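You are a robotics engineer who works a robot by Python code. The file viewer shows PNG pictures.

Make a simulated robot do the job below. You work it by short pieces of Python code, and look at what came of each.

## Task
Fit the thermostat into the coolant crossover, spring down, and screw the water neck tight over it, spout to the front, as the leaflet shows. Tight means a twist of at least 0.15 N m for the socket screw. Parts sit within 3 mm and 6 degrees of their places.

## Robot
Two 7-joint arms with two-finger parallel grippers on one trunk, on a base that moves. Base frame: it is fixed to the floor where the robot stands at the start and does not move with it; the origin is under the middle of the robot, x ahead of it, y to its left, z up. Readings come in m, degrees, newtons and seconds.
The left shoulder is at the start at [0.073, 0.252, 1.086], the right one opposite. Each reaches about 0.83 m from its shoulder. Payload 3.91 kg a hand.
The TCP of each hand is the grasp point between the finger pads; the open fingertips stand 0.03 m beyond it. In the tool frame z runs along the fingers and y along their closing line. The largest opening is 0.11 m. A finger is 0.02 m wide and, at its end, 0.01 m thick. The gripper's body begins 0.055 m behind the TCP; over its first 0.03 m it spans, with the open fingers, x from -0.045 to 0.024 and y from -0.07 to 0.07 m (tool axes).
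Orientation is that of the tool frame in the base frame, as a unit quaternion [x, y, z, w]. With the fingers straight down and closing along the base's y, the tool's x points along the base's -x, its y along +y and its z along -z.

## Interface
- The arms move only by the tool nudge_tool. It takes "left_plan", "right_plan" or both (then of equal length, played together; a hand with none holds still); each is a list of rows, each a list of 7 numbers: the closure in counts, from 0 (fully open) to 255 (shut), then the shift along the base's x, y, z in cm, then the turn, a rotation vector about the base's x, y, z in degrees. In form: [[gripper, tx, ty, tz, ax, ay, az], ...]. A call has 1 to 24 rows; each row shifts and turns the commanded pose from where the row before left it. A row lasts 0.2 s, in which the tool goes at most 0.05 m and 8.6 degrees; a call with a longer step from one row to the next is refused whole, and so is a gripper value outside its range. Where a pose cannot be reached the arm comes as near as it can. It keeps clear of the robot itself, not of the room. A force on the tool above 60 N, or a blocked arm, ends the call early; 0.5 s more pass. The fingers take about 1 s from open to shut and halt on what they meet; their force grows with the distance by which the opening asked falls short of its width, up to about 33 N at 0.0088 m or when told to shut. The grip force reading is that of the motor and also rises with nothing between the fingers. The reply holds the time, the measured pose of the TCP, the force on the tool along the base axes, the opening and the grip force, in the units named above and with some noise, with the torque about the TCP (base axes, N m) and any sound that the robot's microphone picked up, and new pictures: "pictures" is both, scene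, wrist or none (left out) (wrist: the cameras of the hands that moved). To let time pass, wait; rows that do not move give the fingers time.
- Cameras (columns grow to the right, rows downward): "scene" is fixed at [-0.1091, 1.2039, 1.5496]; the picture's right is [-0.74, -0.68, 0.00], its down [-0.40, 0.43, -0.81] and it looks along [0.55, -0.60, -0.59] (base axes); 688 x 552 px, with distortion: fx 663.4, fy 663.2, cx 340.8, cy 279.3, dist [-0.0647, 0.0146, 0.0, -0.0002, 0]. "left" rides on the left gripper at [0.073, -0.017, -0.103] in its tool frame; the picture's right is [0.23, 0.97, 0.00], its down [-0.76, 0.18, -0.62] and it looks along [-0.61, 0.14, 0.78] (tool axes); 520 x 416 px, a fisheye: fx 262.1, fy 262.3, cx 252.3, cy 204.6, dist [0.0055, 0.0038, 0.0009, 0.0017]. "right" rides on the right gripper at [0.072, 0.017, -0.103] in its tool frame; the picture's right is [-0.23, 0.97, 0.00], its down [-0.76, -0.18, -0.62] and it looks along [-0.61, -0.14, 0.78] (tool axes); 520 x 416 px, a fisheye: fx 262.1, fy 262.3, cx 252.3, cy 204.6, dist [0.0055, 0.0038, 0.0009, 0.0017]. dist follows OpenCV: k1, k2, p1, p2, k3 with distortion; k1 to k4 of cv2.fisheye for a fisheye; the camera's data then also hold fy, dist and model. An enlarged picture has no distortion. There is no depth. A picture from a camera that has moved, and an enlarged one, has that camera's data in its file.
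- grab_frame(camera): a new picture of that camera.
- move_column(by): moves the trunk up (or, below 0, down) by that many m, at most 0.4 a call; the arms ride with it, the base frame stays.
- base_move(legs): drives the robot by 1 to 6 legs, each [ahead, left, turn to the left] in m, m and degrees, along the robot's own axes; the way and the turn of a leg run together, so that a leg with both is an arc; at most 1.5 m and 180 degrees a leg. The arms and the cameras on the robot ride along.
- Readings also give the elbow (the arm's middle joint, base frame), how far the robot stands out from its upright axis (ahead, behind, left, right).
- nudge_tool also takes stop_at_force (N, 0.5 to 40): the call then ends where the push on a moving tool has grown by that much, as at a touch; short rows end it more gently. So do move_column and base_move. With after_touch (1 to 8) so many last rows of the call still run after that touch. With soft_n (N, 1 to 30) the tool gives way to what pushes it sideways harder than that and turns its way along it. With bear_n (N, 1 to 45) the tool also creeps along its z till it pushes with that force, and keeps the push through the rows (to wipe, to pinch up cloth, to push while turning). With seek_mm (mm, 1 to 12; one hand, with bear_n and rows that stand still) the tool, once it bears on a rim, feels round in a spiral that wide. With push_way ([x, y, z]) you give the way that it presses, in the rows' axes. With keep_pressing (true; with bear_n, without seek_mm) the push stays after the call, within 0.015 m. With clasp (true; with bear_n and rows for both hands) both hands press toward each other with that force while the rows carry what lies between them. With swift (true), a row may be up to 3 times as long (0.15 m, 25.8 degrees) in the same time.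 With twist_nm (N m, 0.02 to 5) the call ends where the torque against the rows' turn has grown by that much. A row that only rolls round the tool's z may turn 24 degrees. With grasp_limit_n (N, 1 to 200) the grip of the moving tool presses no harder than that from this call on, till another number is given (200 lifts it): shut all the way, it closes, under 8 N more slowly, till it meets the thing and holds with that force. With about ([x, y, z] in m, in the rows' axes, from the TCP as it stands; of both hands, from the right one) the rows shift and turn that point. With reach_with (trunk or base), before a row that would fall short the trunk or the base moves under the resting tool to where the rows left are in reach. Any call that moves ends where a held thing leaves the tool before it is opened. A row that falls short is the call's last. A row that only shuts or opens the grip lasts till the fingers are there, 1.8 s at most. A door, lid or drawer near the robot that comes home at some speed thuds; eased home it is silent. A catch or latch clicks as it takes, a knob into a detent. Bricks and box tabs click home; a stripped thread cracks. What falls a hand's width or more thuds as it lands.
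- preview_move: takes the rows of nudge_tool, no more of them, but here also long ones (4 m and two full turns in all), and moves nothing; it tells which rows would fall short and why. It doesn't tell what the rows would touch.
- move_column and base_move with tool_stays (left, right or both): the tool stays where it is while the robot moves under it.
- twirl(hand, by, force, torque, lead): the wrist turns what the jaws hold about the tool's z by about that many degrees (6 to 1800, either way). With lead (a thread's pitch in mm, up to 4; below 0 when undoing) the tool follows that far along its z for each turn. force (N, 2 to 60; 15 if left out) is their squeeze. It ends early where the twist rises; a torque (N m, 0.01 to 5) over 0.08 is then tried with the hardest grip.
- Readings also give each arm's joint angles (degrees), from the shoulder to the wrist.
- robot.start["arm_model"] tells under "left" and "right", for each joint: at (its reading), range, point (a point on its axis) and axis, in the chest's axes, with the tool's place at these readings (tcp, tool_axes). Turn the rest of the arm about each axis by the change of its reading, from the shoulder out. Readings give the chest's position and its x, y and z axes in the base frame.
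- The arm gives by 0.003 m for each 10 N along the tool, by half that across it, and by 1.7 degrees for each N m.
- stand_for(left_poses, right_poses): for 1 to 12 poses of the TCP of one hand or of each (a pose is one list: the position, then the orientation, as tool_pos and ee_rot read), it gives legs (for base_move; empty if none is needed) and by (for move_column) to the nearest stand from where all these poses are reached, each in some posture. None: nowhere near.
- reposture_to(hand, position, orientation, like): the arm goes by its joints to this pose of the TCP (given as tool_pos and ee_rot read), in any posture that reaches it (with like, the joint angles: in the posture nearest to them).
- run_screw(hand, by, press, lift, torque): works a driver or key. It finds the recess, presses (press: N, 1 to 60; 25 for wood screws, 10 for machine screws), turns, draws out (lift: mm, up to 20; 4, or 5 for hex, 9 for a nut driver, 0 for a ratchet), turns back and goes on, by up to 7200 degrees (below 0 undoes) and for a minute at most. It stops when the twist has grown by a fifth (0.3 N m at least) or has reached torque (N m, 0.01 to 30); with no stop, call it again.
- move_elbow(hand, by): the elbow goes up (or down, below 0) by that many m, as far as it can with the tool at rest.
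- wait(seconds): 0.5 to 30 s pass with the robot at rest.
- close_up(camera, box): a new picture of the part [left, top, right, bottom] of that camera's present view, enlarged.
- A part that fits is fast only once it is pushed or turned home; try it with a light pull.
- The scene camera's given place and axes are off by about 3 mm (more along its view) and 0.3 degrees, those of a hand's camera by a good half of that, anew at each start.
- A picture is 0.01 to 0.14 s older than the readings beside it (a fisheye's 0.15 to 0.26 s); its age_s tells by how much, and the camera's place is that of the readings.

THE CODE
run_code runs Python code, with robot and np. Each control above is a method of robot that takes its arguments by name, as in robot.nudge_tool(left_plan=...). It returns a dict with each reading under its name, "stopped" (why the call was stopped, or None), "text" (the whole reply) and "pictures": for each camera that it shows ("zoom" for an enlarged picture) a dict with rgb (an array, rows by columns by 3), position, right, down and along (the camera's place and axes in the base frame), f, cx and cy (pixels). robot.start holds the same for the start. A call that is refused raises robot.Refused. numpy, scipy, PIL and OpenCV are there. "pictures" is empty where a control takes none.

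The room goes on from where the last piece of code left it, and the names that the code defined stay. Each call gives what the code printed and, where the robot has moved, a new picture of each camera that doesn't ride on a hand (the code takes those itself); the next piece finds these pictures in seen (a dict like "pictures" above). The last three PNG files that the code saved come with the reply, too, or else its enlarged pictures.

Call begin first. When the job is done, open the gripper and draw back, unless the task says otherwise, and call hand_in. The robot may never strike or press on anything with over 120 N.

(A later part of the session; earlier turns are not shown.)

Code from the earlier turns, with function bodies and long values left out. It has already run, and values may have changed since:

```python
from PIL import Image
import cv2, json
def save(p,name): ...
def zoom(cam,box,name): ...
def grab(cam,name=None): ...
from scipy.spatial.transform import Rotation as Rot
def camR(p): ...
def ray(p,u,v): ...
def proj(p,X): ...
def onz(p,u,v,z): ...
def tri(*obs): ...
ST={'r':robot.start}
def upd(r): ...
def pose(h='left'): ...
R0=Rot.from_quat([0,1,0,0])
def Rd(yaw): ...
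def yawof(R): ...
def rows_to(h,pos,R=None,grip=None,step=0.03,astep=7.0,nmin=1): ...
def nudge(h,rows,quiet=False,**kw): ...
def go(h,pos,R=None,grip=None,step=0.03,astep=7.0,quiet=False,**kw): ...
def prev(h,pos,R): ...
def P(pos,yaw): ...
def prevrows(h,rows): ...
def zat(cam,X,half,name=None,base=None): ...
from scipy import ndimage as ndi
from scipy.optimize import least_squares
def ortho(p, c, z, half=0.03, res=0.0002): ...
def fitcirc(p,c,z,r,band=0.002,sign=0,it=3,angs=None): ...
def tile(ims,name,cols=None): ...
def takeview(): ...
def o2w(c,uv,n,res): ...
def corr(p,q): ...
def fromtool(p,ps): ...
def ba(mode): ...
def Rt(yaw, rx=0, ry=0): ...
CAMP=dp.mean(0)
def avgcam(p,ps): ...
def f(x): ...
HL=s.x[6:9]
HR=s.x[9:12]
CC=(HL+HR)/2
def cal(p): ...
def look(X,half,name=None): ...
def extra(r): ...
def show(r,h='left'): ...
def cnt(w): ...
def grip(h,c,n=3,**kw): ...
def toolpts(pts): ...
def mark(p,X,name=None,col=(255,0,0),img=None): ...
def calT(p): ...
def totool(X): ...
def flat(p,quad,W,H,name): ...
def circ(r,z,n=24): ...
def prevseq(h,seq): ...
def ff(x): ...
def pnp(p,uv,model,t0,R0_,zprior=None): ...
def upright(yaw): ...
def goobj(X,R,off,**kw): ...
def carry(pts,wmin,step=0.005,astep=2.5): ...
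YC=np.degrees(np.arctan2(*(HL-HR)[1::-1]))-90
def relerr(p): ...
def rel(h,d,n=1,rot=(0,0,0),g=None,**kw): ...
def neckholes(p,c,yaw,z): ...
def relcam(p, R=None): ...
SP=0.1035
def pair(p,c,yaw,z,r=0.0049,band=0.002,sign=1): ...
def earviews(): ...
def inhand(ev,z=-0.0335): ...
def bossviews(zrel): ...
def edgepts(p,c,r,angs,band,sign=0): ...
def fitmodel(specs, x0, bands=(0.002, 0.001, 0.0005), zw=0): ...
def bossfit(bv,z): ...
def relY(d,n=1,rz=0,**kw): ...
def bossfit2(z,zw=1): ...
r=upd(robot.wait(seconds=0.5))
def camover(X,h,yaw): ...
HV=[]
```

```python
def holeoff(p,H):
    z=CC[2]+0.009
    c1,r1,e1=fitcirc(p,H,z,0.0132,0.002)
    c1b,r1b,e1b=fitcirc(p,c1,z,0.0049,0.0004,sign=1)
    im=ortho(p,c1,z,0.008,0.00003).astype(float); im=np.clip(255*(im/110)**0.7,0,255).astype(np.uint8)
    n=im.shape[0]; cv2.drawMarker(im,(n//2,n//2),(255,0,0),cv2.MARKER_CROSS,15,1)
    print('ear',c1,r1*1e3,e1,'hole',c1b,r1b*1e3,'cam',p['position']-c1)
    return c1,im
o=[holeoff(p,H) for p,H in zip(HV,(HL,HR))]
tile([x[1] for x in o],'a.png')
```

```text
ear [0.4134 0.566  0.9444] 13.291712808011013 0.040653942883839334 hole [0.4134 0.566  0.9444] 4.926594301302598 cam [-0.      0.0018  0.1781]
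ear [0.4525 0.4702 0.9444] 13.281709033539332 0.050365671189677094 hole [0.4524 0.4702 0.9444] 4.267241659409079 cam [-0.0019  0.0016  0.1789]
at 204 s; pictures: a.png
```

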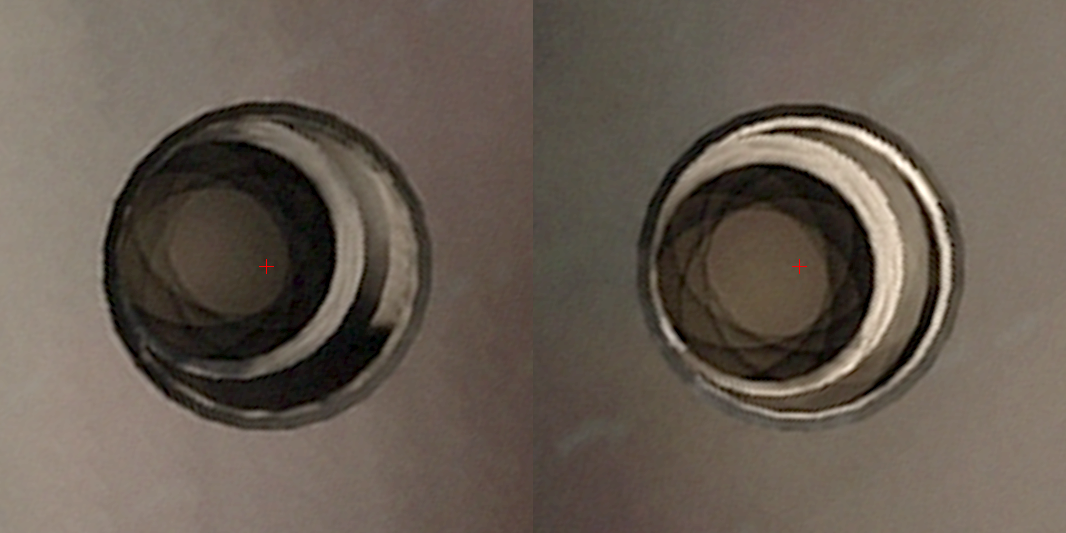

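```python
go('left',[CC[0]-0.0003,CC[1]-0.001,1.02],Rd(YC),step=0.015)
go('left',[CC[0]-0.0003,CC[1]-0.001,0.979],Rd(YC),step=0.005,stop_at_force=4)
def fixviews():
    return [robot.close_up(camera='left',box=b)['pictures']['zoom'] for b in BOX]
b=grab('left'); BOX=[]
for s in (-1,1):
    u,v=proj(relcam(b,R0),[0,s*(SP/2+0.01),-0.05]); BOX.append([int(u-50),int(v-40),int(u+50),int(v+40)])
fv=fixviews(); tile([p['rgb'] for p in fv],'a.png')
```

```text
t 205.9 left [0.4325 0.5181 1.0197] yaw 22.15 tilt [-0.23 -0.04] F [0.7, 0.1, 0.3]  T [0.02, 0.03, 0.03] w 0.0702 g 0.1 stop: None J [ 69 122 -27 133 119 -84  46] el z 1.2268
  >> left joints allow a turn about the tool's z of: [220.0, -140.0]
t 208.0 left [0.4334 0.5186 0.9798] yaw 22.37 tilt [0.09 0.13] F [-0.3, 0.5, 0.5]  T [-0.02, -0.01, 0.02] w 0.0702 g 0.1 stop: None J [ 69 121 -34 136 112 -78  48] el z 1.2227
  >> left joints allow a turn about the tool's z of: [220.0, -140.0]
at 208 s; pictures: scene, a.png
```

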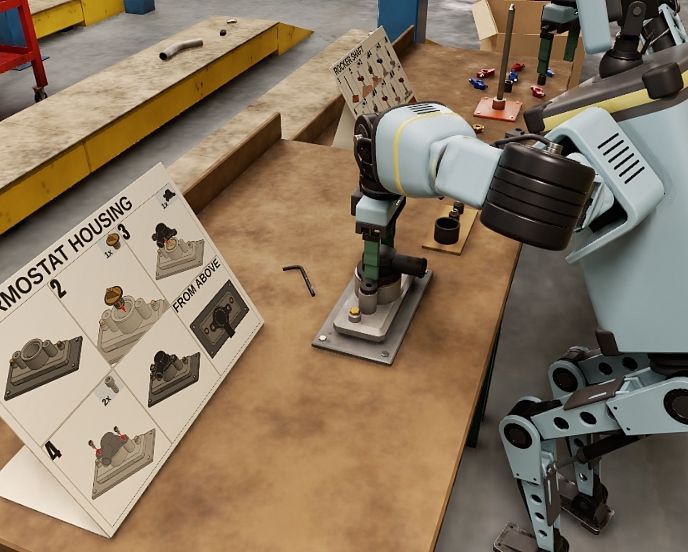

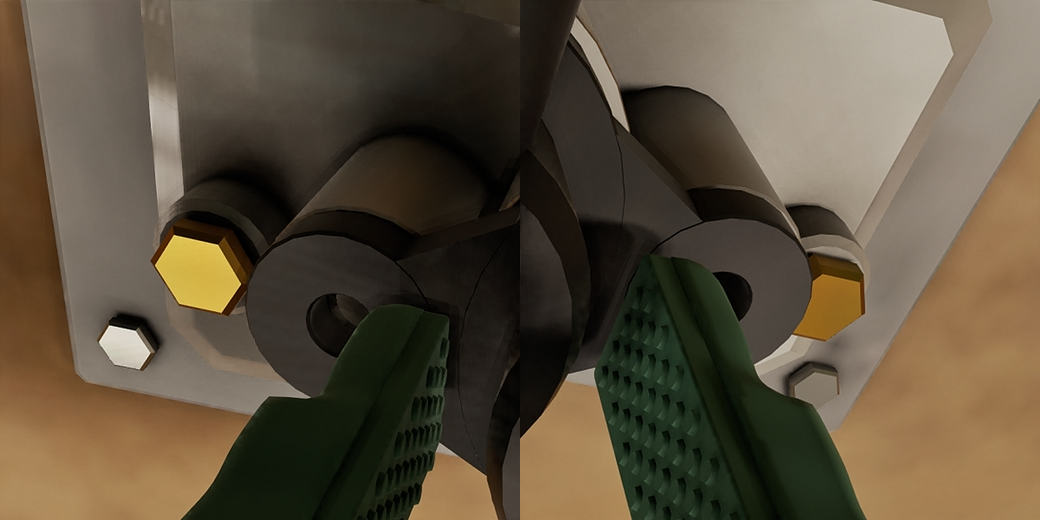

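```python
def hexfit(q,c,edges,ang0,Rr=0.0073):
    g=ndi.gaussian_filter(np.asarray(q['rgb']).astype(float)[...,:2].mean(2),0.7); x=np.array([c[0],c[1],ang0]); z=c[2]; ap=Rr*np.cos(np.pi/6)
    for band in (0.0012,0.0006,0.0004):
        PT=[];K=[]
        for k in edges:
            a=np.radians(x[2]+60*k); n=np.array([np.cos(a),np.sin(a)]); t=np.array([-n[1],n[0]])
            for s in np.linspace(-0.3,0.3,7)*Rr:
                rr=np.linspace(ap-band,ap+band,41); X=np.c_[x[:2]+np.outer(rr,n)+s*t,np.full(41,z)]; uv=proj(q,X)
                v=ndi.map_coordinates(g,[uv[:,1],uv[:,0]],order=1); PT.append(X[np.argmin(np.gradient(v)),:2]); K.append(k)
        PT=np.array(PT);K=np.array(K)
        s=least_squares(lambda y:(((PT-y[:2])*np.c_[np.cos(np.radians(y[2]+60*K)),np.sin(np.radians(y[2]+60*K))]).sum(1)-ap)*1e3,x,loss='cauchy',f_scale=0.1,x_scale=[1e-3,1e-3,1]); x=s.x
    return x,np.median(np.abs(s.fun))
q=[relcam(p,R0) for p in fv]
sp=[(q[0],[0,-SP/2,0],0.0131,np.arange(140,310,3),0),(q[1],[0,SP/2,0],0.0131,np.arange(50,215,3),0)]
xn,e=fitmodel(sp,[0,0,-0.035,0],bands=(0.002,0.001,0.0005)); print(xn,e)
zp=xn[2]-0.009-0.0185
for qq,cs in ((q[0],[(173,234),(219,243),(241,283),(221,311),(177,304),(154,262)]),(q[1],[(821-520,276),(860-520,283),(861-520,314),(826-520,340)])):
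    print(np.array([onz(qq,u,v,zp) for u,v in cs]))
tile([mark(qq,xn[:3]+Rot.from_euler('z',xn[3],degrees=True).apply(np.r_[circ(0.0131,0)+[0,s*SP/2,0],circ(0.0049,0,12)+[0,s*SP/2,0]])) for qq,s in zip(q,(-1,1))],'a.png')
```

```text
[-0.0008  0.0002 -0.0385  0.0248] 0.044292651307795486
[[ 0.0032 -0.0851 -0.066 ]
 [ 0.0031 -0.0781 -0.066 ]
 [ 0.0091 -0.0749 -0.066 ]
 [ 0.0148 -0.0784 -0.066 ]
 [ 0.0152 -0.0854 -0.066 ]
 [ 0.0087 -0.0885 -0.066 ]]
[[ 0.0045  0.08   -0.066 ]
 [ 0.0042  0.0869 -0.066 ]
 [ 0.0097  0.09   -0.066 ]
 [ 0.0159  0.0867 -0.066 ]]
at 208 s; pictures: a.png
```

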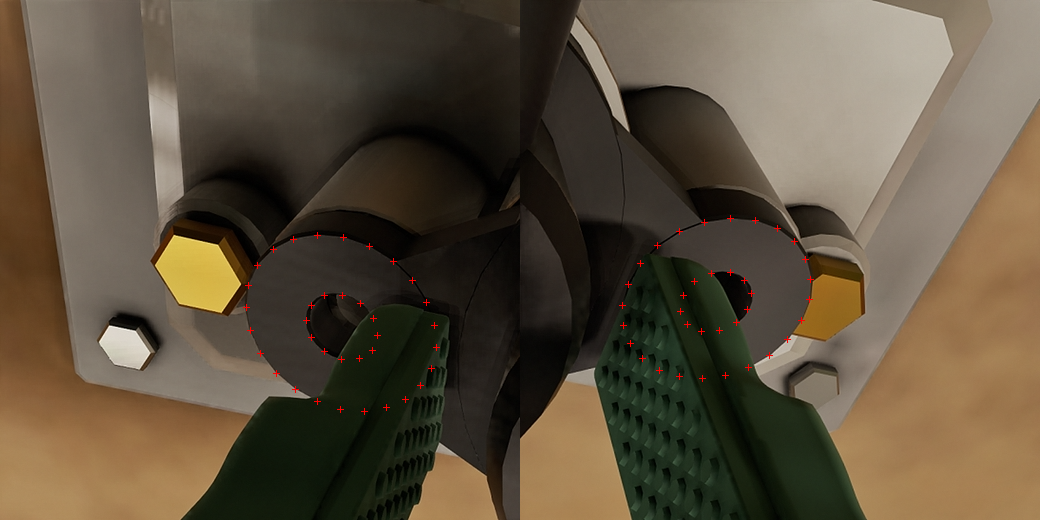

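```python
def measM(fv,z0=-0.0375,zw=0):
    q=[relcam(p,R0) for p in fv]
    sp=[(q[0],[0,-SP/2,0],0.0131,np.arange(140,310,3),0),(q[1],[0,SP/2,0],0.0131,np.arange(50,215,3),0)]
    xn,e=fitmodel(sp,[-0.0005,0,z0,0],bands=(0.002,0.001,0.0005),zw=zw); zp=xn[2]-0.0275
    a,ea=hexfit(q[0],[xn[0]+0.0095,xn[1]-0.082,zp],range(6),0,0.0068); b,eb=hexfit(q[1],[xn[0]+0.0105,xn[1]+0.083,zp],(1,2,3),0,0.0068)
    Z=Rot.from_euler('z',-xn[3],degrees=True)
    A=Z.apply(np.r_[a[:2]-xn[:2],0])[:2]*1e3; B=Z.apply(np.r_[b[:2]-xn[:2],0])[:2]*1e3
    print('neck',xn,round(e,3),'plugs',A,B,round(ea,3),round(eb,3))
    return np.r_[(A+B)/2,np.degrees(np.arctan2(*(B-A)[::-1]))-90]
M0=measM(fv); M0b=measM(fixviews()); print(M0,M0b)
MT=(M0+M0b)/2-np.array([0.57,0.8,-0.27]); print('target',MT)
nudge('left',[[c,0,0,0,0,0,0] for c in (cnt(0.064),cnt(0.060),cnt(0.056),cnt(0.052),cnt(0.048),255)])
upd(robot.wait(seconds=0.5)); fv=fixviews(); M=measM(fv); print('to go',M-MT); tile([p['rgb'] for p in fv],'a.png')
```

```text
neck [-0.0008  0.0002 -0.0385  0.0288] 0.043 plugs [ 10.0037 -81.898 ] [10.7539 83.0284] 0.039 0.064
neck [-0.0008  0.0002 -0.0385  0.0233] 0.042 plugs [ 10.0206 -81.9069] [10.7222 82.9947] 0.041 0.081
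[10.3788  0.5652 -0.2606] [10.3714  0.5439 -0.2438]
target [ 9.8051 -0.2455  0.0178]
t 209.8 left [0.4337 0.5189 0.9798] yaw 22.37 tilt [0.09 0.13] F [0.2, 0.3, -1.1] [0.1, -0.07, 0.01] T [-0.03, 0.05, 0.02] w 0.0554 g 32.5 stop: None J [ 69 121 -34 136 112 -78  47] el z 1.2218
  >> left joints allow a turn about the tool's z of: [220.0, -140.0]
neck [-0.0005  0.0001 -0.036   0.0049] 0.047 plugs [ 10.0853 -81.7486] [10.6754 83.215 ] 0.032 0.041
to go [ 0.5753  0.9786 -0.2227]
at 210 s; pictures: scene, a.png
```

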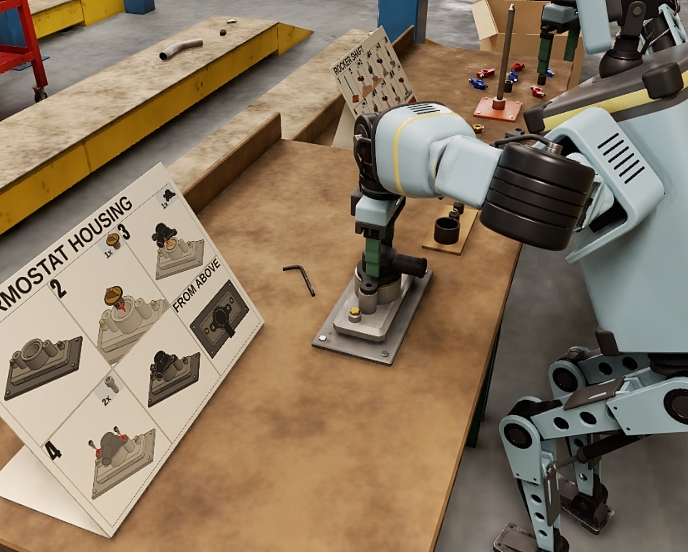

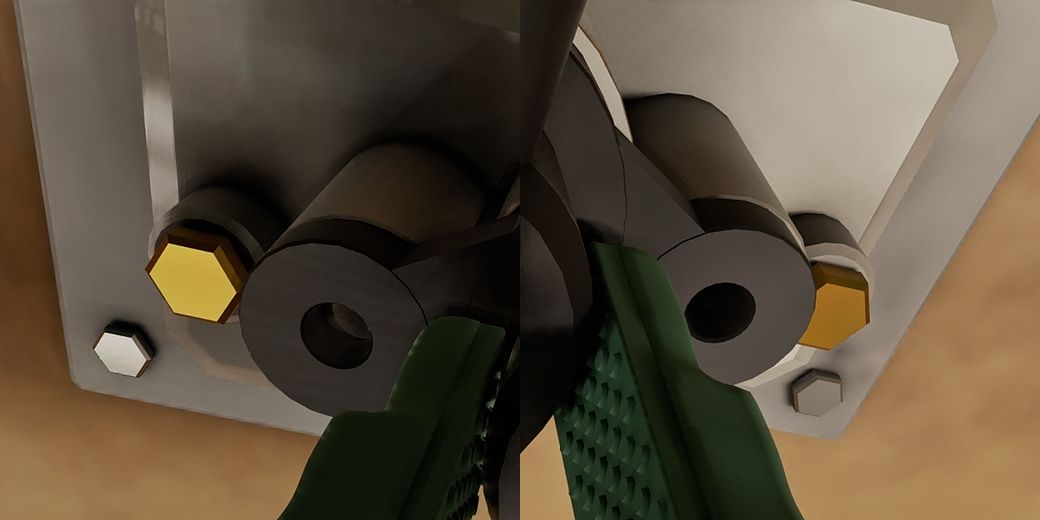

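```python
for i in range(4):
    d=M-MT
    if np.abs(d[:2]).max()<0.15 and abs(d[2])<0.12: break
    relY([d[0],d[1],0],2,d[2],quiet=True); r=upd(robot.wait(seconds=1)); show(r)
    fv=fixviews(); M=measM(fv,-0.036); print('to go',M-MT)
tile([p['rgb'] for p in fv],'a.png')
```

```text
t 212.0 left [0.4344 0.52   0.9794] yaw 22.26 tilt [0.09 0.13] F [-0.2, -0.2, 0.5] [0.02, 0.24, 0.41] T [0.04, 0.03, -0.01] w 0.0554 g 32.6 stop: None J [ 68 121 -34 136 112 -78  47] el z 1.2206
neck [-0.0005  0.0001 -0.036  -0.0072] 0.054 plugs [  8.8021 -82.2671] [ 9.2226 82.6014] 0.045 0.075
to go [-0.7928  0.4126 -0.1639]
t 213.5 left [0.4343 0.5209 0.9809] yaw 21.68 tilt [-0.02  0.11] F [0.8, -0.8, 0.1] [0.08, 0.02, -0.07] T [0.0, -0.05, -0.02] w 0.0554 g 32.1 stop: None J [ 69 121 -34 136 112 -78  47] el z 1.2194
neck [-0.0005  0.0001 -0.036  -0.0008] 0.047 plugs [ 10.1911 -82.0682] [ 9.253  82.2985] 0.037 0.068
to go [-0.083   0.3606  0.3092]
t 215.1 left [0.4328 0.5208 0.9803] yaw 22.26 tilt [0.11 0.02] F [0.6, 0.5, 0.0] [-0.16, 0.12, 0.12] T [0.0, -0.03, 0.01] w 0.0554 g 32.7 stop: None J [ 69 121 -34 136 112 -78  47] el z 1.2208
neck [-0.0005  0.0001 -0.036  -0.0006] 0.056 plugs [  9.9876 -83.3328] [10.4493 81.547 ] 0.042 0.063
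to go [ 0.4134 -0.6474 -0.1782]
t 216.6 left [0.4329 0.5208 0.9803] yaw 22.26 tilt [0.09 0.13] F [-0.4, 0.6, -0.6] [0.0, 0.17, -0.17] T [0.02, 0.01, 0.01] w 0.0554 g 32.5 stop: None J [ 69 121 -34 136 112 -78  47] el z 1.2208
neck [-0.0005  0.0001 -0.036   0.0027] 0.053 plugs [  9.9681 -83.332 ] [10.4317 81.5038] 0.045 0.069
to go [ 0.3948 -0.6686 -0.1789]
at 217 s; pictures: scene, a.png
```

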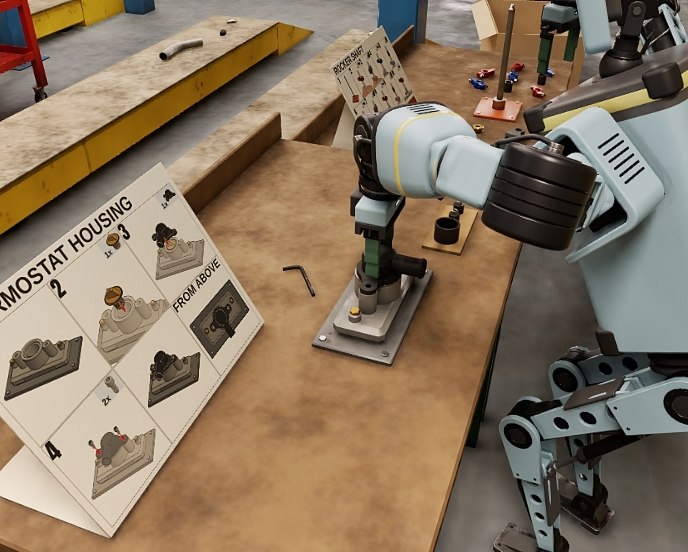

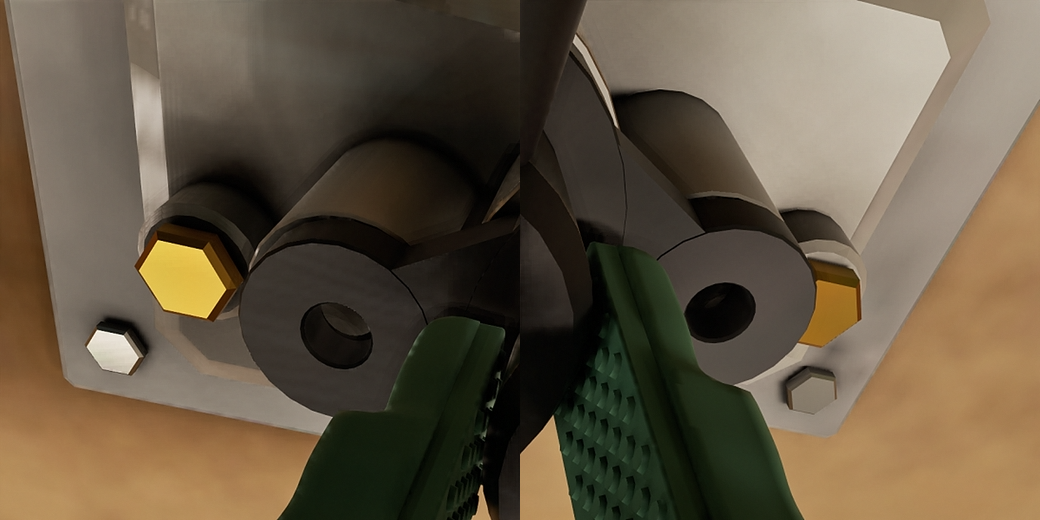

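```python
def holeerr(d): 
    a=np.radians(d[2])*51.75; return max(np.hypot(d[0]+a,d[1]),np.hypot(d[0]-a,d[1]))
for i in range(10):
    d=M-MT
    if holeerr(d)<0.35: break
    relY([d[0]*0.8,d[1]*0.8,0],2,d[2]*0.6,quiet=True); r=upd(robot.wait(seconds=0.7))
    fv=fixviews(); M=measM(fv,-0.036); print('   to go',M-MT,round(holeerr(M-MT),2),r['left_tool_pos'],r['left_mean force'])
tile([p['rgb'] for p in fv],'a.png')
```

```text
neck [-0.0005  0.0001 -0.036  -0.0023] 0.049 plugs [ 10.4893 -82.4928] [ 9.4266 82.4306] 0.033 0.069
   to go [0.1529 0.2144 0.3514] 0.52 [0.4331, 0.5187, 0.9785] [-0.47, 0.02, -0.14]
neck [-0.0005  0.0001 -0.036  -0.0062] 0.053 plugs [  8.8058 -82.9403] [ 9.1946 82.5416] 0.032 0.132
   to go [-0.8049  0.0461 -0.1524] 0.94 [0.4336, 0.5201, 0.9806] [-0.19, -0.27, 0.26]
neck [-0.0005  0.0001 -0.036  -0.0124] 0.047 plugs [  9.8658 -82.6384] [10.0783 82.2626] 0.052 0.062
   to go [ 0.167   0.0576 -0.0916] 0.26 [0.4321, 0.5197, 0.9785] [-0.08, 0.25, 0.24]
at 221 s; pictures: scene, a.png
```

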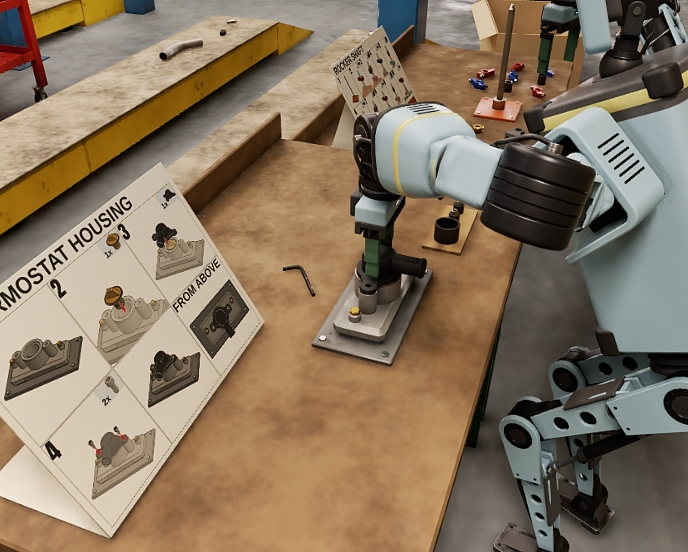

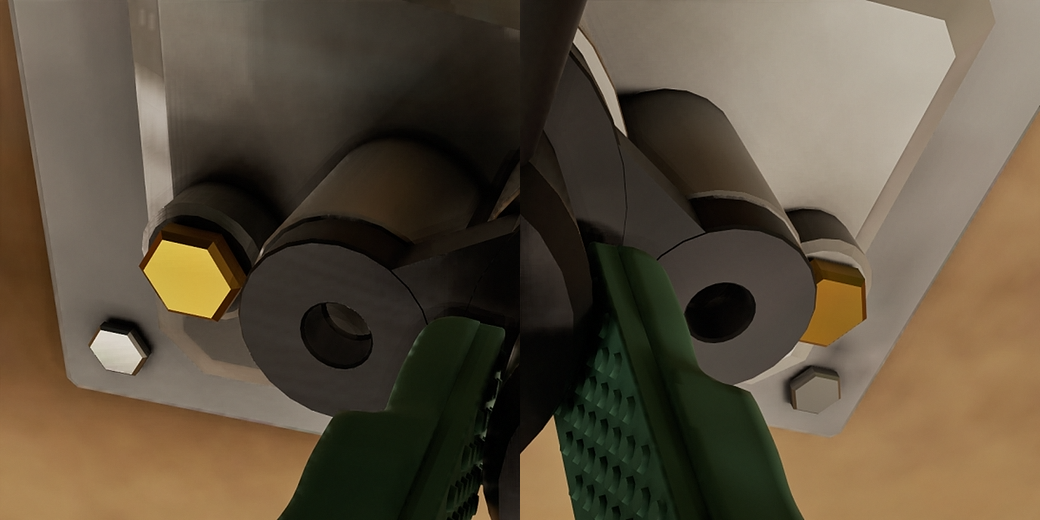

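```python
nudge('left',[[c,0,0,0,0,0,0] for c in (cnt(0.048),cnt(0.052),cnt(0.056),cnt(0.060),cnt(0.066),cnt(0.07),cnt(0.07))])
upd(robot.wait(seconds=0.7)); print(measM(fixviews(),-0.036)-MT)
rel('left',[0,0,45],8)
def checkholes():
    global HV
    HV=[]
    for H in (HL,HR):
        pos,R=camover(H,1.02,YC); go('left',pos,R,step=0.015,quiet=True); upd(robot.wait(seconds=0.7)); HV.append(look(H+[0,0,0.009],44))
    o=[holeoff(p,H) for p,H in zip(HV,(HL,HR))]
    tile([x[1] for x in o],'a.png')
checkholes()
```

```text
t 223.0 left [0.4322 0.5198 0.9785] yaw 22.15 tilt [-0.02  0.11] F [-0.3, 0.1, 0.6] [0.08, -0.07, 0.09] T [-0.03, -0.01, 0.04] w 0.0695 g 0.0 stop: None J [ 69 121 -34 136 112 -78  47] el z 1.2221
  >> left joints allow a turn about the tool's z of: [220.0, -140.0]
neck [-0.0006  0.0001 -0.0361 -0.0011] 0.05 plugs [  9.7566 -82.6929] [10.0377 82.1583] 0.038 0.087
[ 0.0921 -0.0219 -0.1155]
t 225.7 left [0.4329 0.5179 1.0249] yaw 22.15 tilt [-0.02  0.11] F [-0.8, -0.2, 0.4]  T [0.0, 0.0, -0.01] w 0.0695 g 0.1 stop: None J [ 69 123 -26 133 119 -84  46] el z 1.231
  >> left joints allow a turn about the tool's z of: [220.0, -140.0]
ear [0.4136 0.5678 0.9444] 13.300961365065502 0.04448476413179416 hole [0.4139 0.568  0.9444] 4.6449724173970655 cam [0.0008 0.0021 0.1782]
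ear [0.4535 0.4719 0.9444] 13.236800412864111 0.034037854698402606 hole [0.4533 0.4719 0.9444] 4.305789080915728 cam [-0.0031 -0.0007  0.1796]
at 231 s; pictures: scene, a.png
```

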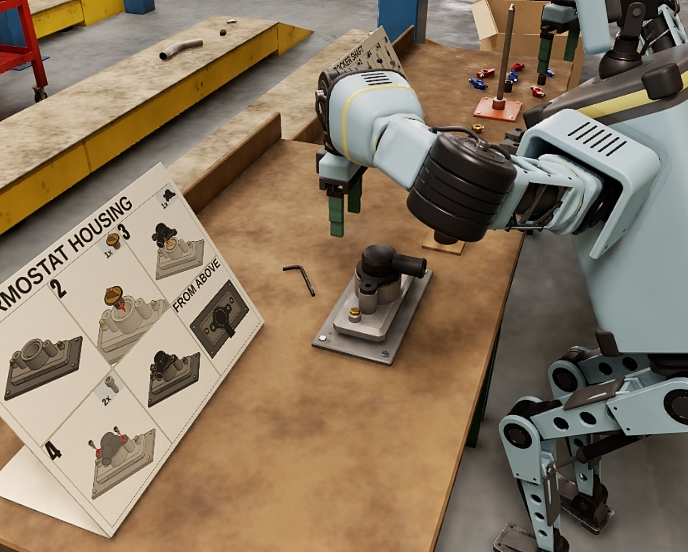

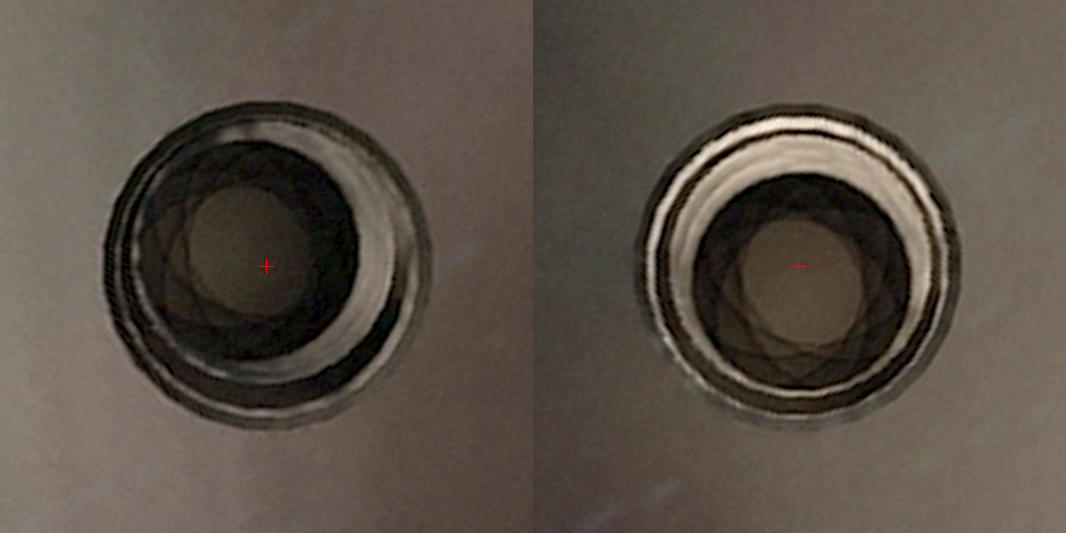

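```python
SC1=np.array([0.4932,0.2085,0.8934]); SC2=np.array([0.5087,0.1688,0.8933])
print(prevseq('left',[([0.52,0.33,1.03],Rd(-30)),([SC1[0],SC1[1],0.96],Rd(-68)),([SC1[0],SC1[1],0.916],Rd(-68)),([SC2[0],SC2[1],0.916],Rd(-68))]))
go('left',[0.53,0.36,1.03],Rd(-20),grip=cnt(0.028),step=0.02)
go('left',[SC1[0],SC1[1],0.95],Rd(-68),step=0.015)
def snap(off,half=44):
    # settled, enlarged view round a point given in tool axes
    upd(robot.wait(seconds=0.7)); b=grab('left'); u,v=proj(relcam(b,R0),R0.apply(off))
    return robot.close_up(camera='left',box=[int(u-half),int(v-half*0.8),int(u+half),int(v+half*0.8)])['pictures']['zoom']
K1=snap([0,0,0.057]); save(K1,'a.png')
q=relcam(K1,R0); zr=SC1[2]-pose('left')[0][2]; print(zr,fitcirc(q,[0,0],zr,0.0062,0.002,sign=-1))
```

```text
left hand would fall short: row 4 (row 4: joint 2 at its end (1 is at the shoulder); short by 0.008 m and 0.0 degrees; another posture of the arm reaches the last pose; with reach_with the robot looks for a place from which the rows are in reach)
t 232.9 left [0.53   0.3607 1.029 ] yaw -20.28 tilt [ 0.07 -0.25] F [-1.1, 0.1, -0.6]  T [0.0, -0.01, 0.01] w 0.0284 g 0.1 stop: None J [ 13 129  32 128 125 -74  30] el z 1.2867
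  >> left joints allow a turn about the tool's z of: [210.0, -150.0]
t 235.7 left [0.4922 0.2085 0.9487] yaw -67.98 tilt [-0.22  0.29] F [0.8, 0.1, 0.0]  T [-0.04, -0.01, 0.01] w 0.0284 g 0.0 stop: None J [-24 144  67 135 110 -70  22] el z 1.2345
  >> left joints allow a turn about the tool's z of: [200.0, -150.0]
-0.055499999999999994 (array([ 0.0003,  0.0028, -0.0555]), np.float64(0.006367128695884382), np.float64(0.033854240383253756))
at 236 s; pictures: scene, a.png
```

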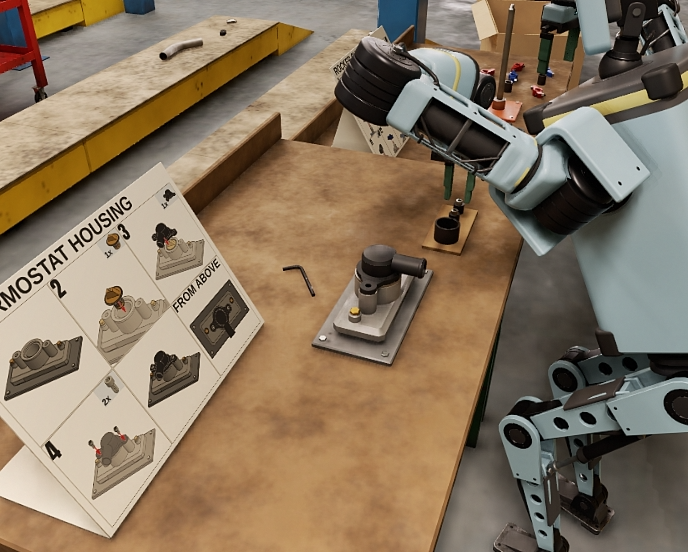

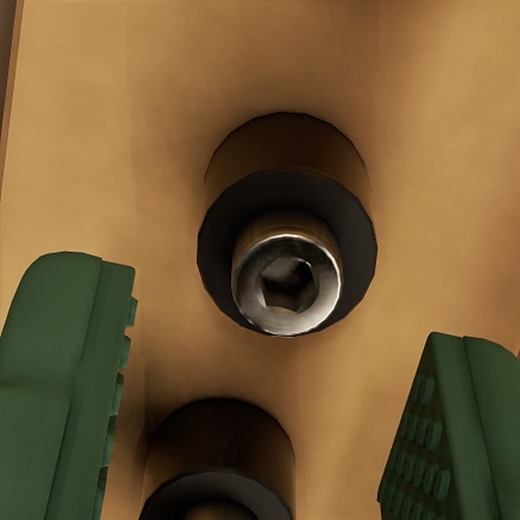

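```python
grip('left',cnt(0.0185),2,quiet=True)
relY([0.3,2.8,-20],6,quiet=True)
K2=snap([0,0,0.035]); q=relcam(K2,R0); c,rr,e=fitcirc(q,[0,0],-0.0355,0.0063,0.002,sign=-1); print(c,rr,e)
r=relY([c[0]*1e3,c[1]*1e3,-3],2,quiet=True)
r=relY([0,0,-15],15,stop_at_force=3)
K3=snap([0,0,0.025]); tile([K2['rgb'],K3['rgb']],'a.png'); show(ST['r'])
q=relcam(K3,R0); print(fitcirc(q,[0,0],-0.022,0.0063,0.002,sign=-1))
zat('scene',SC1,45,'b.png');
```

```text
[-0.0007 -0.0008 -0.0355] 0.0064111580541666305 0.06410582878496054
t 243.0 left [0.4936 0.2091 0.918 ] yaw -67.82 tilt [-0.22  0.29] F [0.3, 0.8, -0.1]  T [0.0, -0.05, -0.01] w 0.0185 g 0.3 stop: stopped in row 11 (left hand): the force on the tool changed by as much as was asked; the commanded pose now lies on the row's line, as far along as the tool got J [-31 144  67 136 102 -70  25] el z 1.2033
  >> left joints allow a turn about the tool's z of: [200.0, -140.0] | stopped in row 11 (left hand): the force on the tool changed by as much as was asked; the commanded pose now lies on the row's line, as far along as the tool got
t 243.7 left [0.4937 0.2091 0.918 ] yaw -67.82 tilt [-0.22  0.29] F [0.7, -0.2, 0.4] [0.21, 0.15, 0.49] T [0.01, 0.01, 0.0] w 0.0187 g 0.0 stop: None J [-31 144  67 136 102 -70  25] el z 1.2033
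(array([-0.0008,  0.0002, -0.022 ]), np.float64(0.006351090063465204), np.float64(0.04067777066019863))
at 244 s; pictures: scene, a.png, b.png
```

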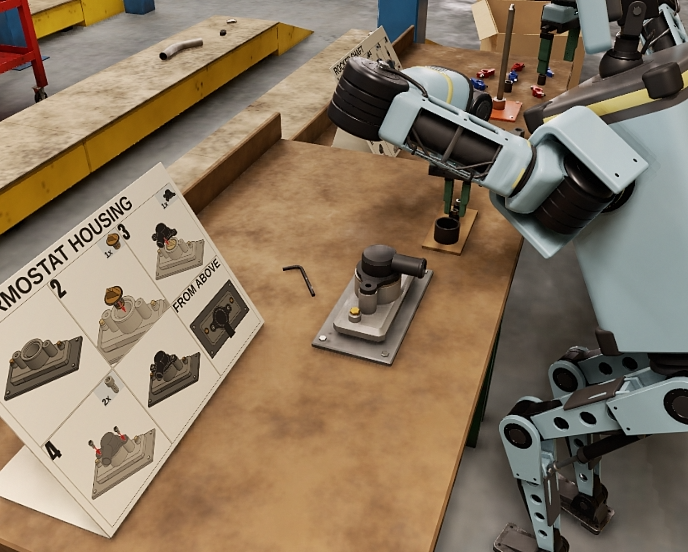

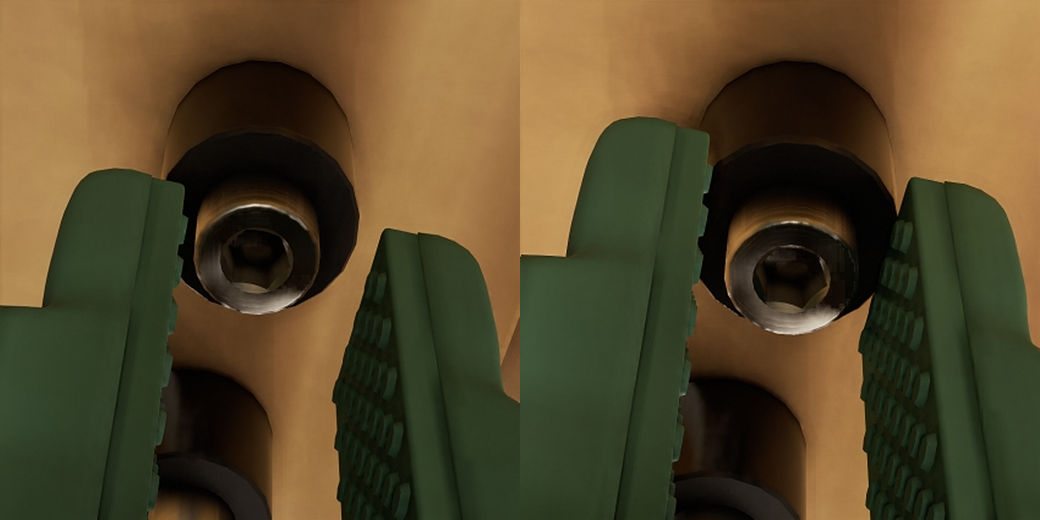

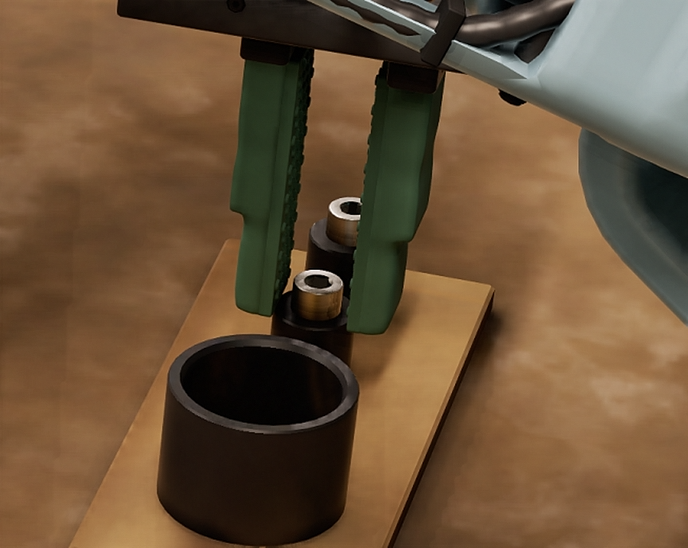

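```python
for uv in [(913-520,179),(862-520,365),(708-520,133)]: print(onz(q,*uv,-0.030))
print(fitcirc(q,[-0.0008,0],-0.030,0.0103,0.0012,angs=np.arange(125,235,3)))
im=mark(q,np.array([[sx*0.01,sy*0.0187/2,-0.03] for sx in(-1,0,1) for sy in(-1,1)]))
mark(q,circ(0.0065,-0.022)+[-0.0008,0.0002,0],img=im,col=(0,255,255)); mark(q,circ(0.0065,-0.030)+[-0.0008,0.0002,0],img=im,col=(255,255,0))
Image.fromarray(cv2.resize(im,None,fx=2,fy=2,interpolation=cv2.INTER_CUBIC)).save('a.png')
```

```text
[-0.0097  0.0105 -0.03  ]
[ 0.0126  0.0111 -0.03  ]
[-0.0099 -0.01   -0.03  ]
(array([ 0.0008,  0.0005, -0.03  ]), np.float64(0.011826662136370736), np.float64(0.08410854092697853))
at 244 s; pictures: a.png
```

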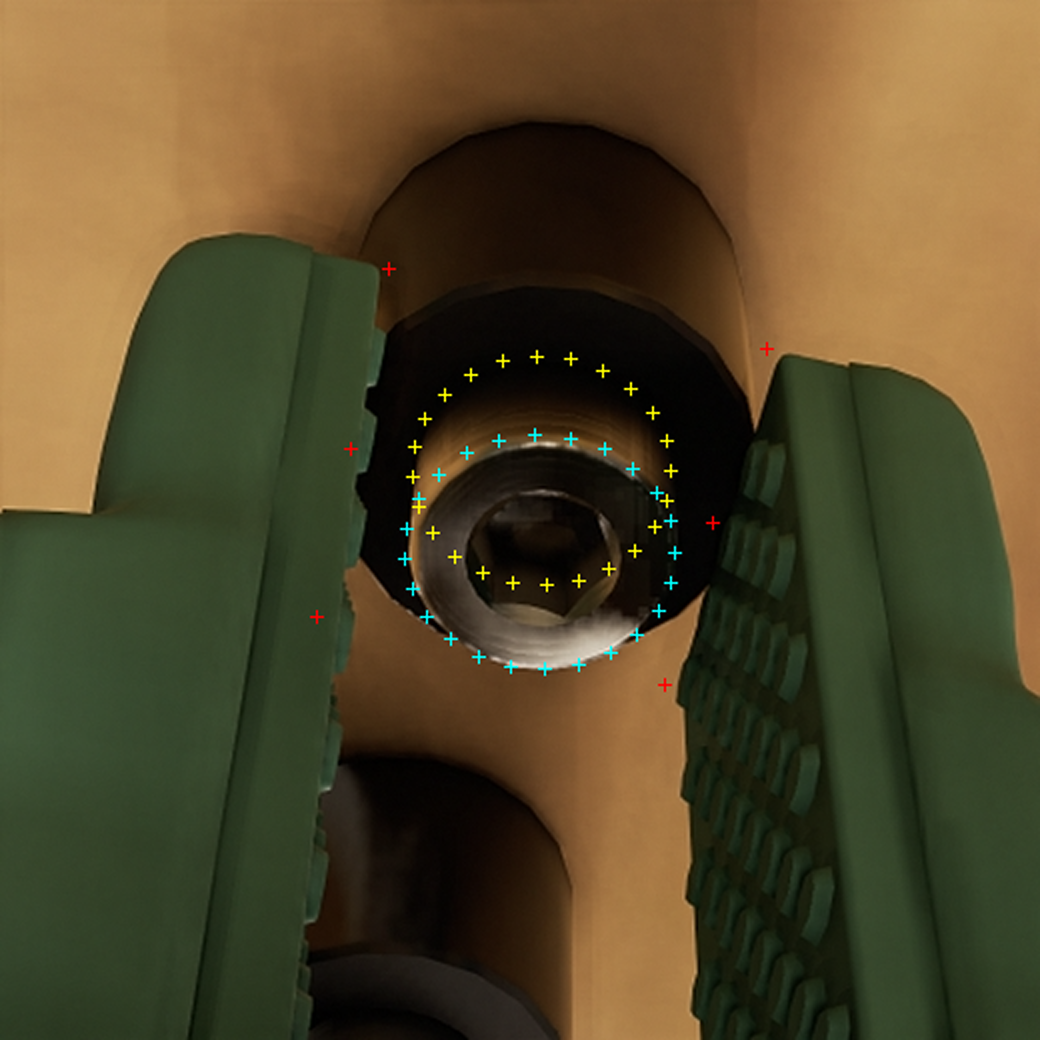

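```python
nudge('left',[[c,0,0,0,0,0,0] for c in (cnt(0.0145),cnt(0.011),cnt(0.007),255,255)])
r=rel('left',[0,0,10],8,stop_at_force=6)
if not r['stopped']: r=rel('left',[0,0,30],10,stop_at_force=6)
K4=snap([0,0,0.03]); save(K4,'a.png'); q=relcam(K4,R0); print(fitcirc(q,[0,0],-0.022,0.0063,0.002,sign=-1))
S4=zat('scene',toolpts([0,0,0.04]),45,'b.png');
```

```text
t 245.3 left [0.4937 0.2091 0.9181] yaw -67.82 tilt [-0.22  0.29] F [-0.2, 0.9, 0.2] [0.05, -0.13, 0.19] T [-0.01, -0.02, -0.02] w 0.0121 g 33.4 stop: None J [-31 144  67 136 102 -70  25] el z 1.2033
  >> left joints allow a turn about the tool's z of: [200.0, -140.0]
t 247.1 left [0.4933 0.2074 0.9259] yaw -67.98 tilt [-0.06  0.32] F [0.5, 0.5, -0.6]  T [-0.04, 0.04, 0.01] w 0.0121 g 33.0 stop: None J [-30 144  68 136 104 -71  25] el z 1.2119
  >> left joints allow a turn about the tool's z of: [200.0, -150.0]
t 249.5 left [0.4942 0.2088 0.9574] yaw -67.98 tilt [-0.06  0.32] F [-0.4, 0.1, 0.5]  T [0.04, 0.0, 0.01] w 0.0121 g 33.2 stop: None J [-26 143  70 135 110 -74  22] el z 1.2291
  >> left joints allow a turn about the tool's z of: [200.0, -150.0]
(array([-0.0007,  0.0003, -0.022 ]), np.float64(0.006343453976066521), np.float64(0.05893187118568907))
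at 250 s; pictures: scene, a.png, b.png
```

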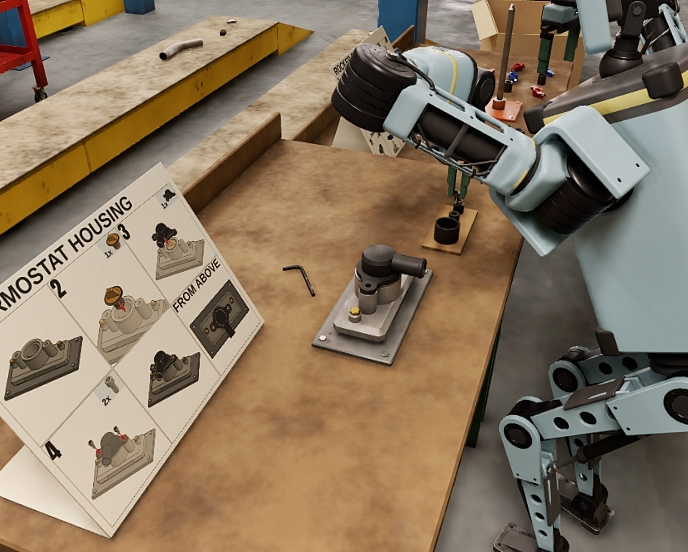

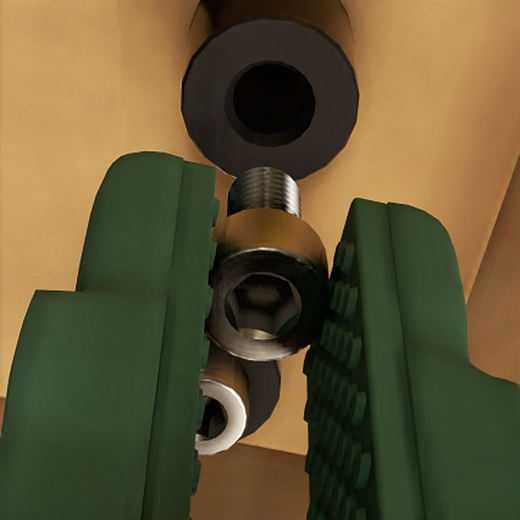

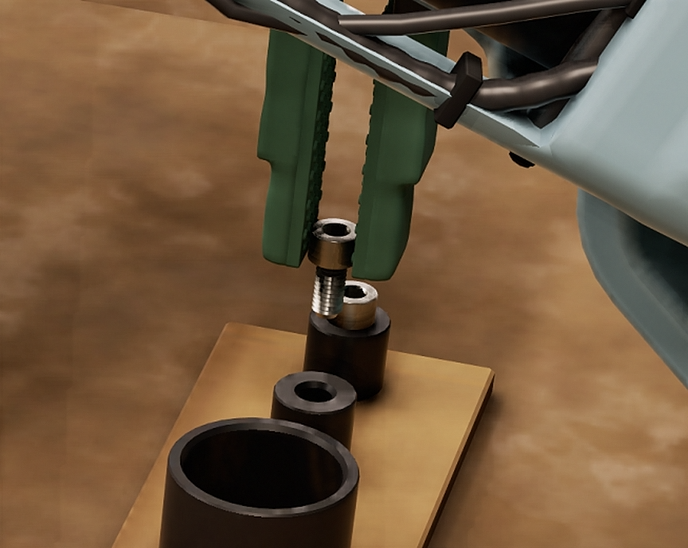

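```python
for L in (0.016,0.018,0.020,0.022): print(L,proj(q,[-0.0007-0.0038,0.0003,-0.030-L]))
ZE=CC[2]+0.009
ok=carry([([0.50,0.26,0.975],Rd(-68)),([0.49,0.38,1.008],Rd(-68))],0.010,step=0.006)
r=upd(robot.move_elbow(hand='left',by=0.08)); show(r)
ok=ok and carry([([HR[0],HR[1],1.008],Rd(-68))],0.010,step=0.006)
K5=snap([0,0,0.045],50); save(K5,'a.png'); zat('scene',HR+[0,0,0.03],45,'b.png');
```

```text
0.016 [274.1151 161.2185]
0.018 [274.166  153.1631]
0.02 [274.2159 145.2619]
0.022 [274.2649 137.5104]
t 252.5 left [0.4996 0.2601 0.9752] yaw -67.98 tilt [ 0.1  -0.06] F [1.0, -0.1, 0.1]  T [-0.01, 0.0, 0.06] w 0.0121 g 32.9 stop: None J [-23 132  70 136 112 -79  14] el z 1.2147
  >> left joints allow a turn about the tool's z of: [190.0, -170.0]
t 257.1 left [0.4885 0.3785 1.0095] yaw -67.98 tilt [ 0.1  -0.06] F [-0.5, -0.4, -0.4]  T [-0.01, 0.03, 0.01] w 0.0121 g 32.8 stop: None J [-14 108  65 137 113 -94  -6] el z 1.1646
  >> left joints allow a turn about the tool's z of: [170.0, -180.0]
t 258.6 left [0.4886 0.3783 1.0093] yaw -67.98 tilt [ 0.1  -0.06] F [-1.0, 0.2, -0.4]  T [-0.06, 0.01, 0.0] w 0.0121 g 33.0 stop: None J [ 14 117  32 137 117 -80 -12] el z 1.2375
t 262.4 left [0.4528 0.4727 1.0058] yaw -67.98 tilt [-0.22  0.29] F [0.2, -0.6, -0.7]  T [0.02, 0.01, 0.01] w 0.0121 g 32.9 stop: None J [  32   83   28  137  107 -115  -19] el z 1.0587
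  >> left joints allow a turn about the tool's z of: [150.0, -190.0]
at 263 s; pictures: scene, a.png, b.png
```

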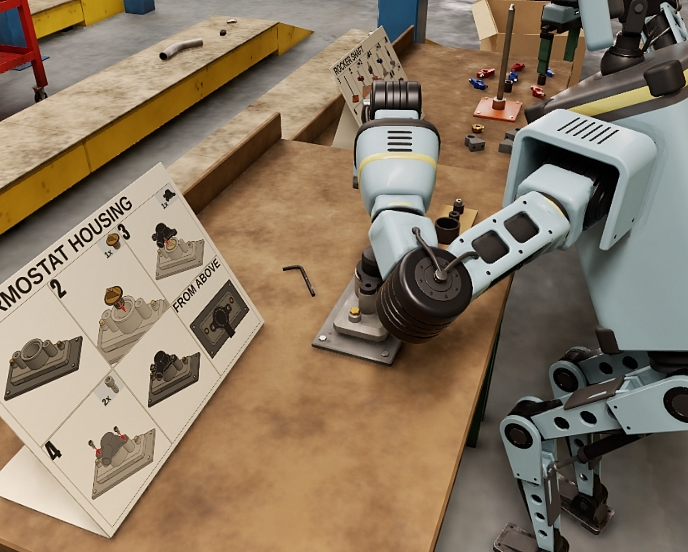

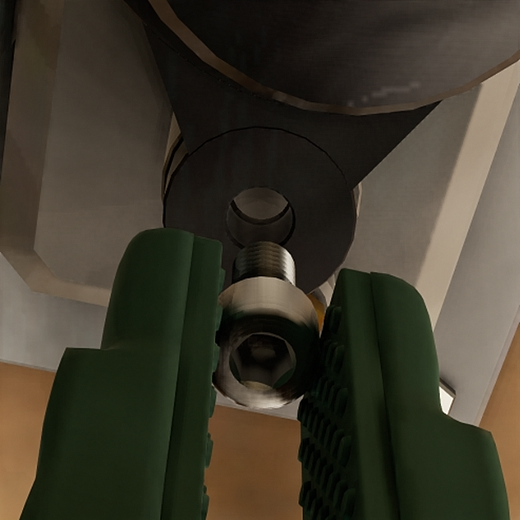

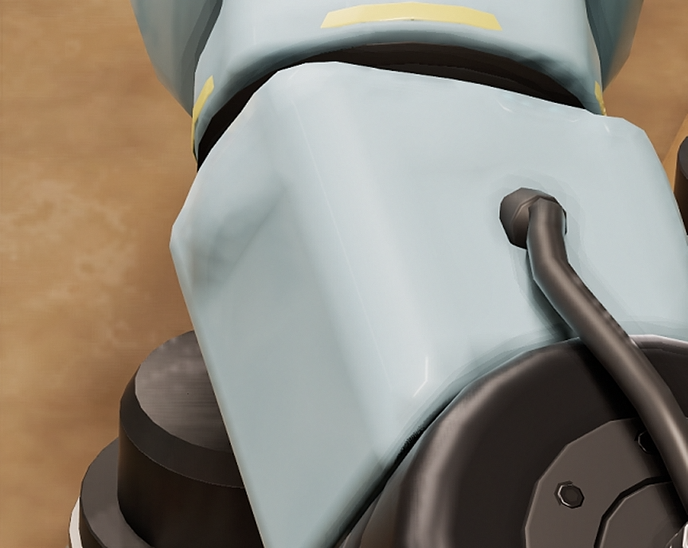

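```python
r=upd(robot.move_elbow(hand='left',by=0.15)); show(r)
SX=np.array([-0.0006,0.0003]); SL=0.016
def earfit(p,z,side=1,name='a.png',zw=0.3):
    q=relcam(p,R0)
    sp=[(q,[0,0,0],0.01325,np.arange(85,275,3),0),(q,[0,0,0],0.0049,np.arange(95,265,4),1)]
    x,e=fitmodel(sp,[SX[0],SX[1],z,0],bands=(0.002,0.001,0.0005),zw=zw)
    im=mark(q,x[:3]+np.r_[circ(0.01325,0),circ(0.0049,0,12)])
    mark(q,np.r_[circ(0.0063,-0.022,16),circ(0.0039,-0.030-SL,12)]+[SX[0],SX[1],0],img=im,col=(0,255,255))
    Image.fromarray(cv2.resize(im,None,fx=1.6,fy=1.6,interpolation=cv2.INTER_CUBIC)).save(name)
    return x[:3],e
K5=snap([0,0,0.045],50); zr=ZE-pose('left')[0][2]; print(zr,earfit(K5,zr))
```

```text
t 266.1 left [0.4547 0.4721 1.0089] yaw -67.98 tilt [0.06 0.1 ] F [0.5, 0.3, 0.6]  T [0.0, 0.03, 0.02] w 0.0121 g 32.9 stop: None J [ -16   86   71  137  107 -108  -22] el z 1.0956
  >> left hand out of reach, approached as far as the arm can: row 1
-0.06304083035362684 (array([ 0.0009, -0.0006, -0.0613]), np.float64(0.08611248586560188))
at 267 s; pictures: scene, a.png
```

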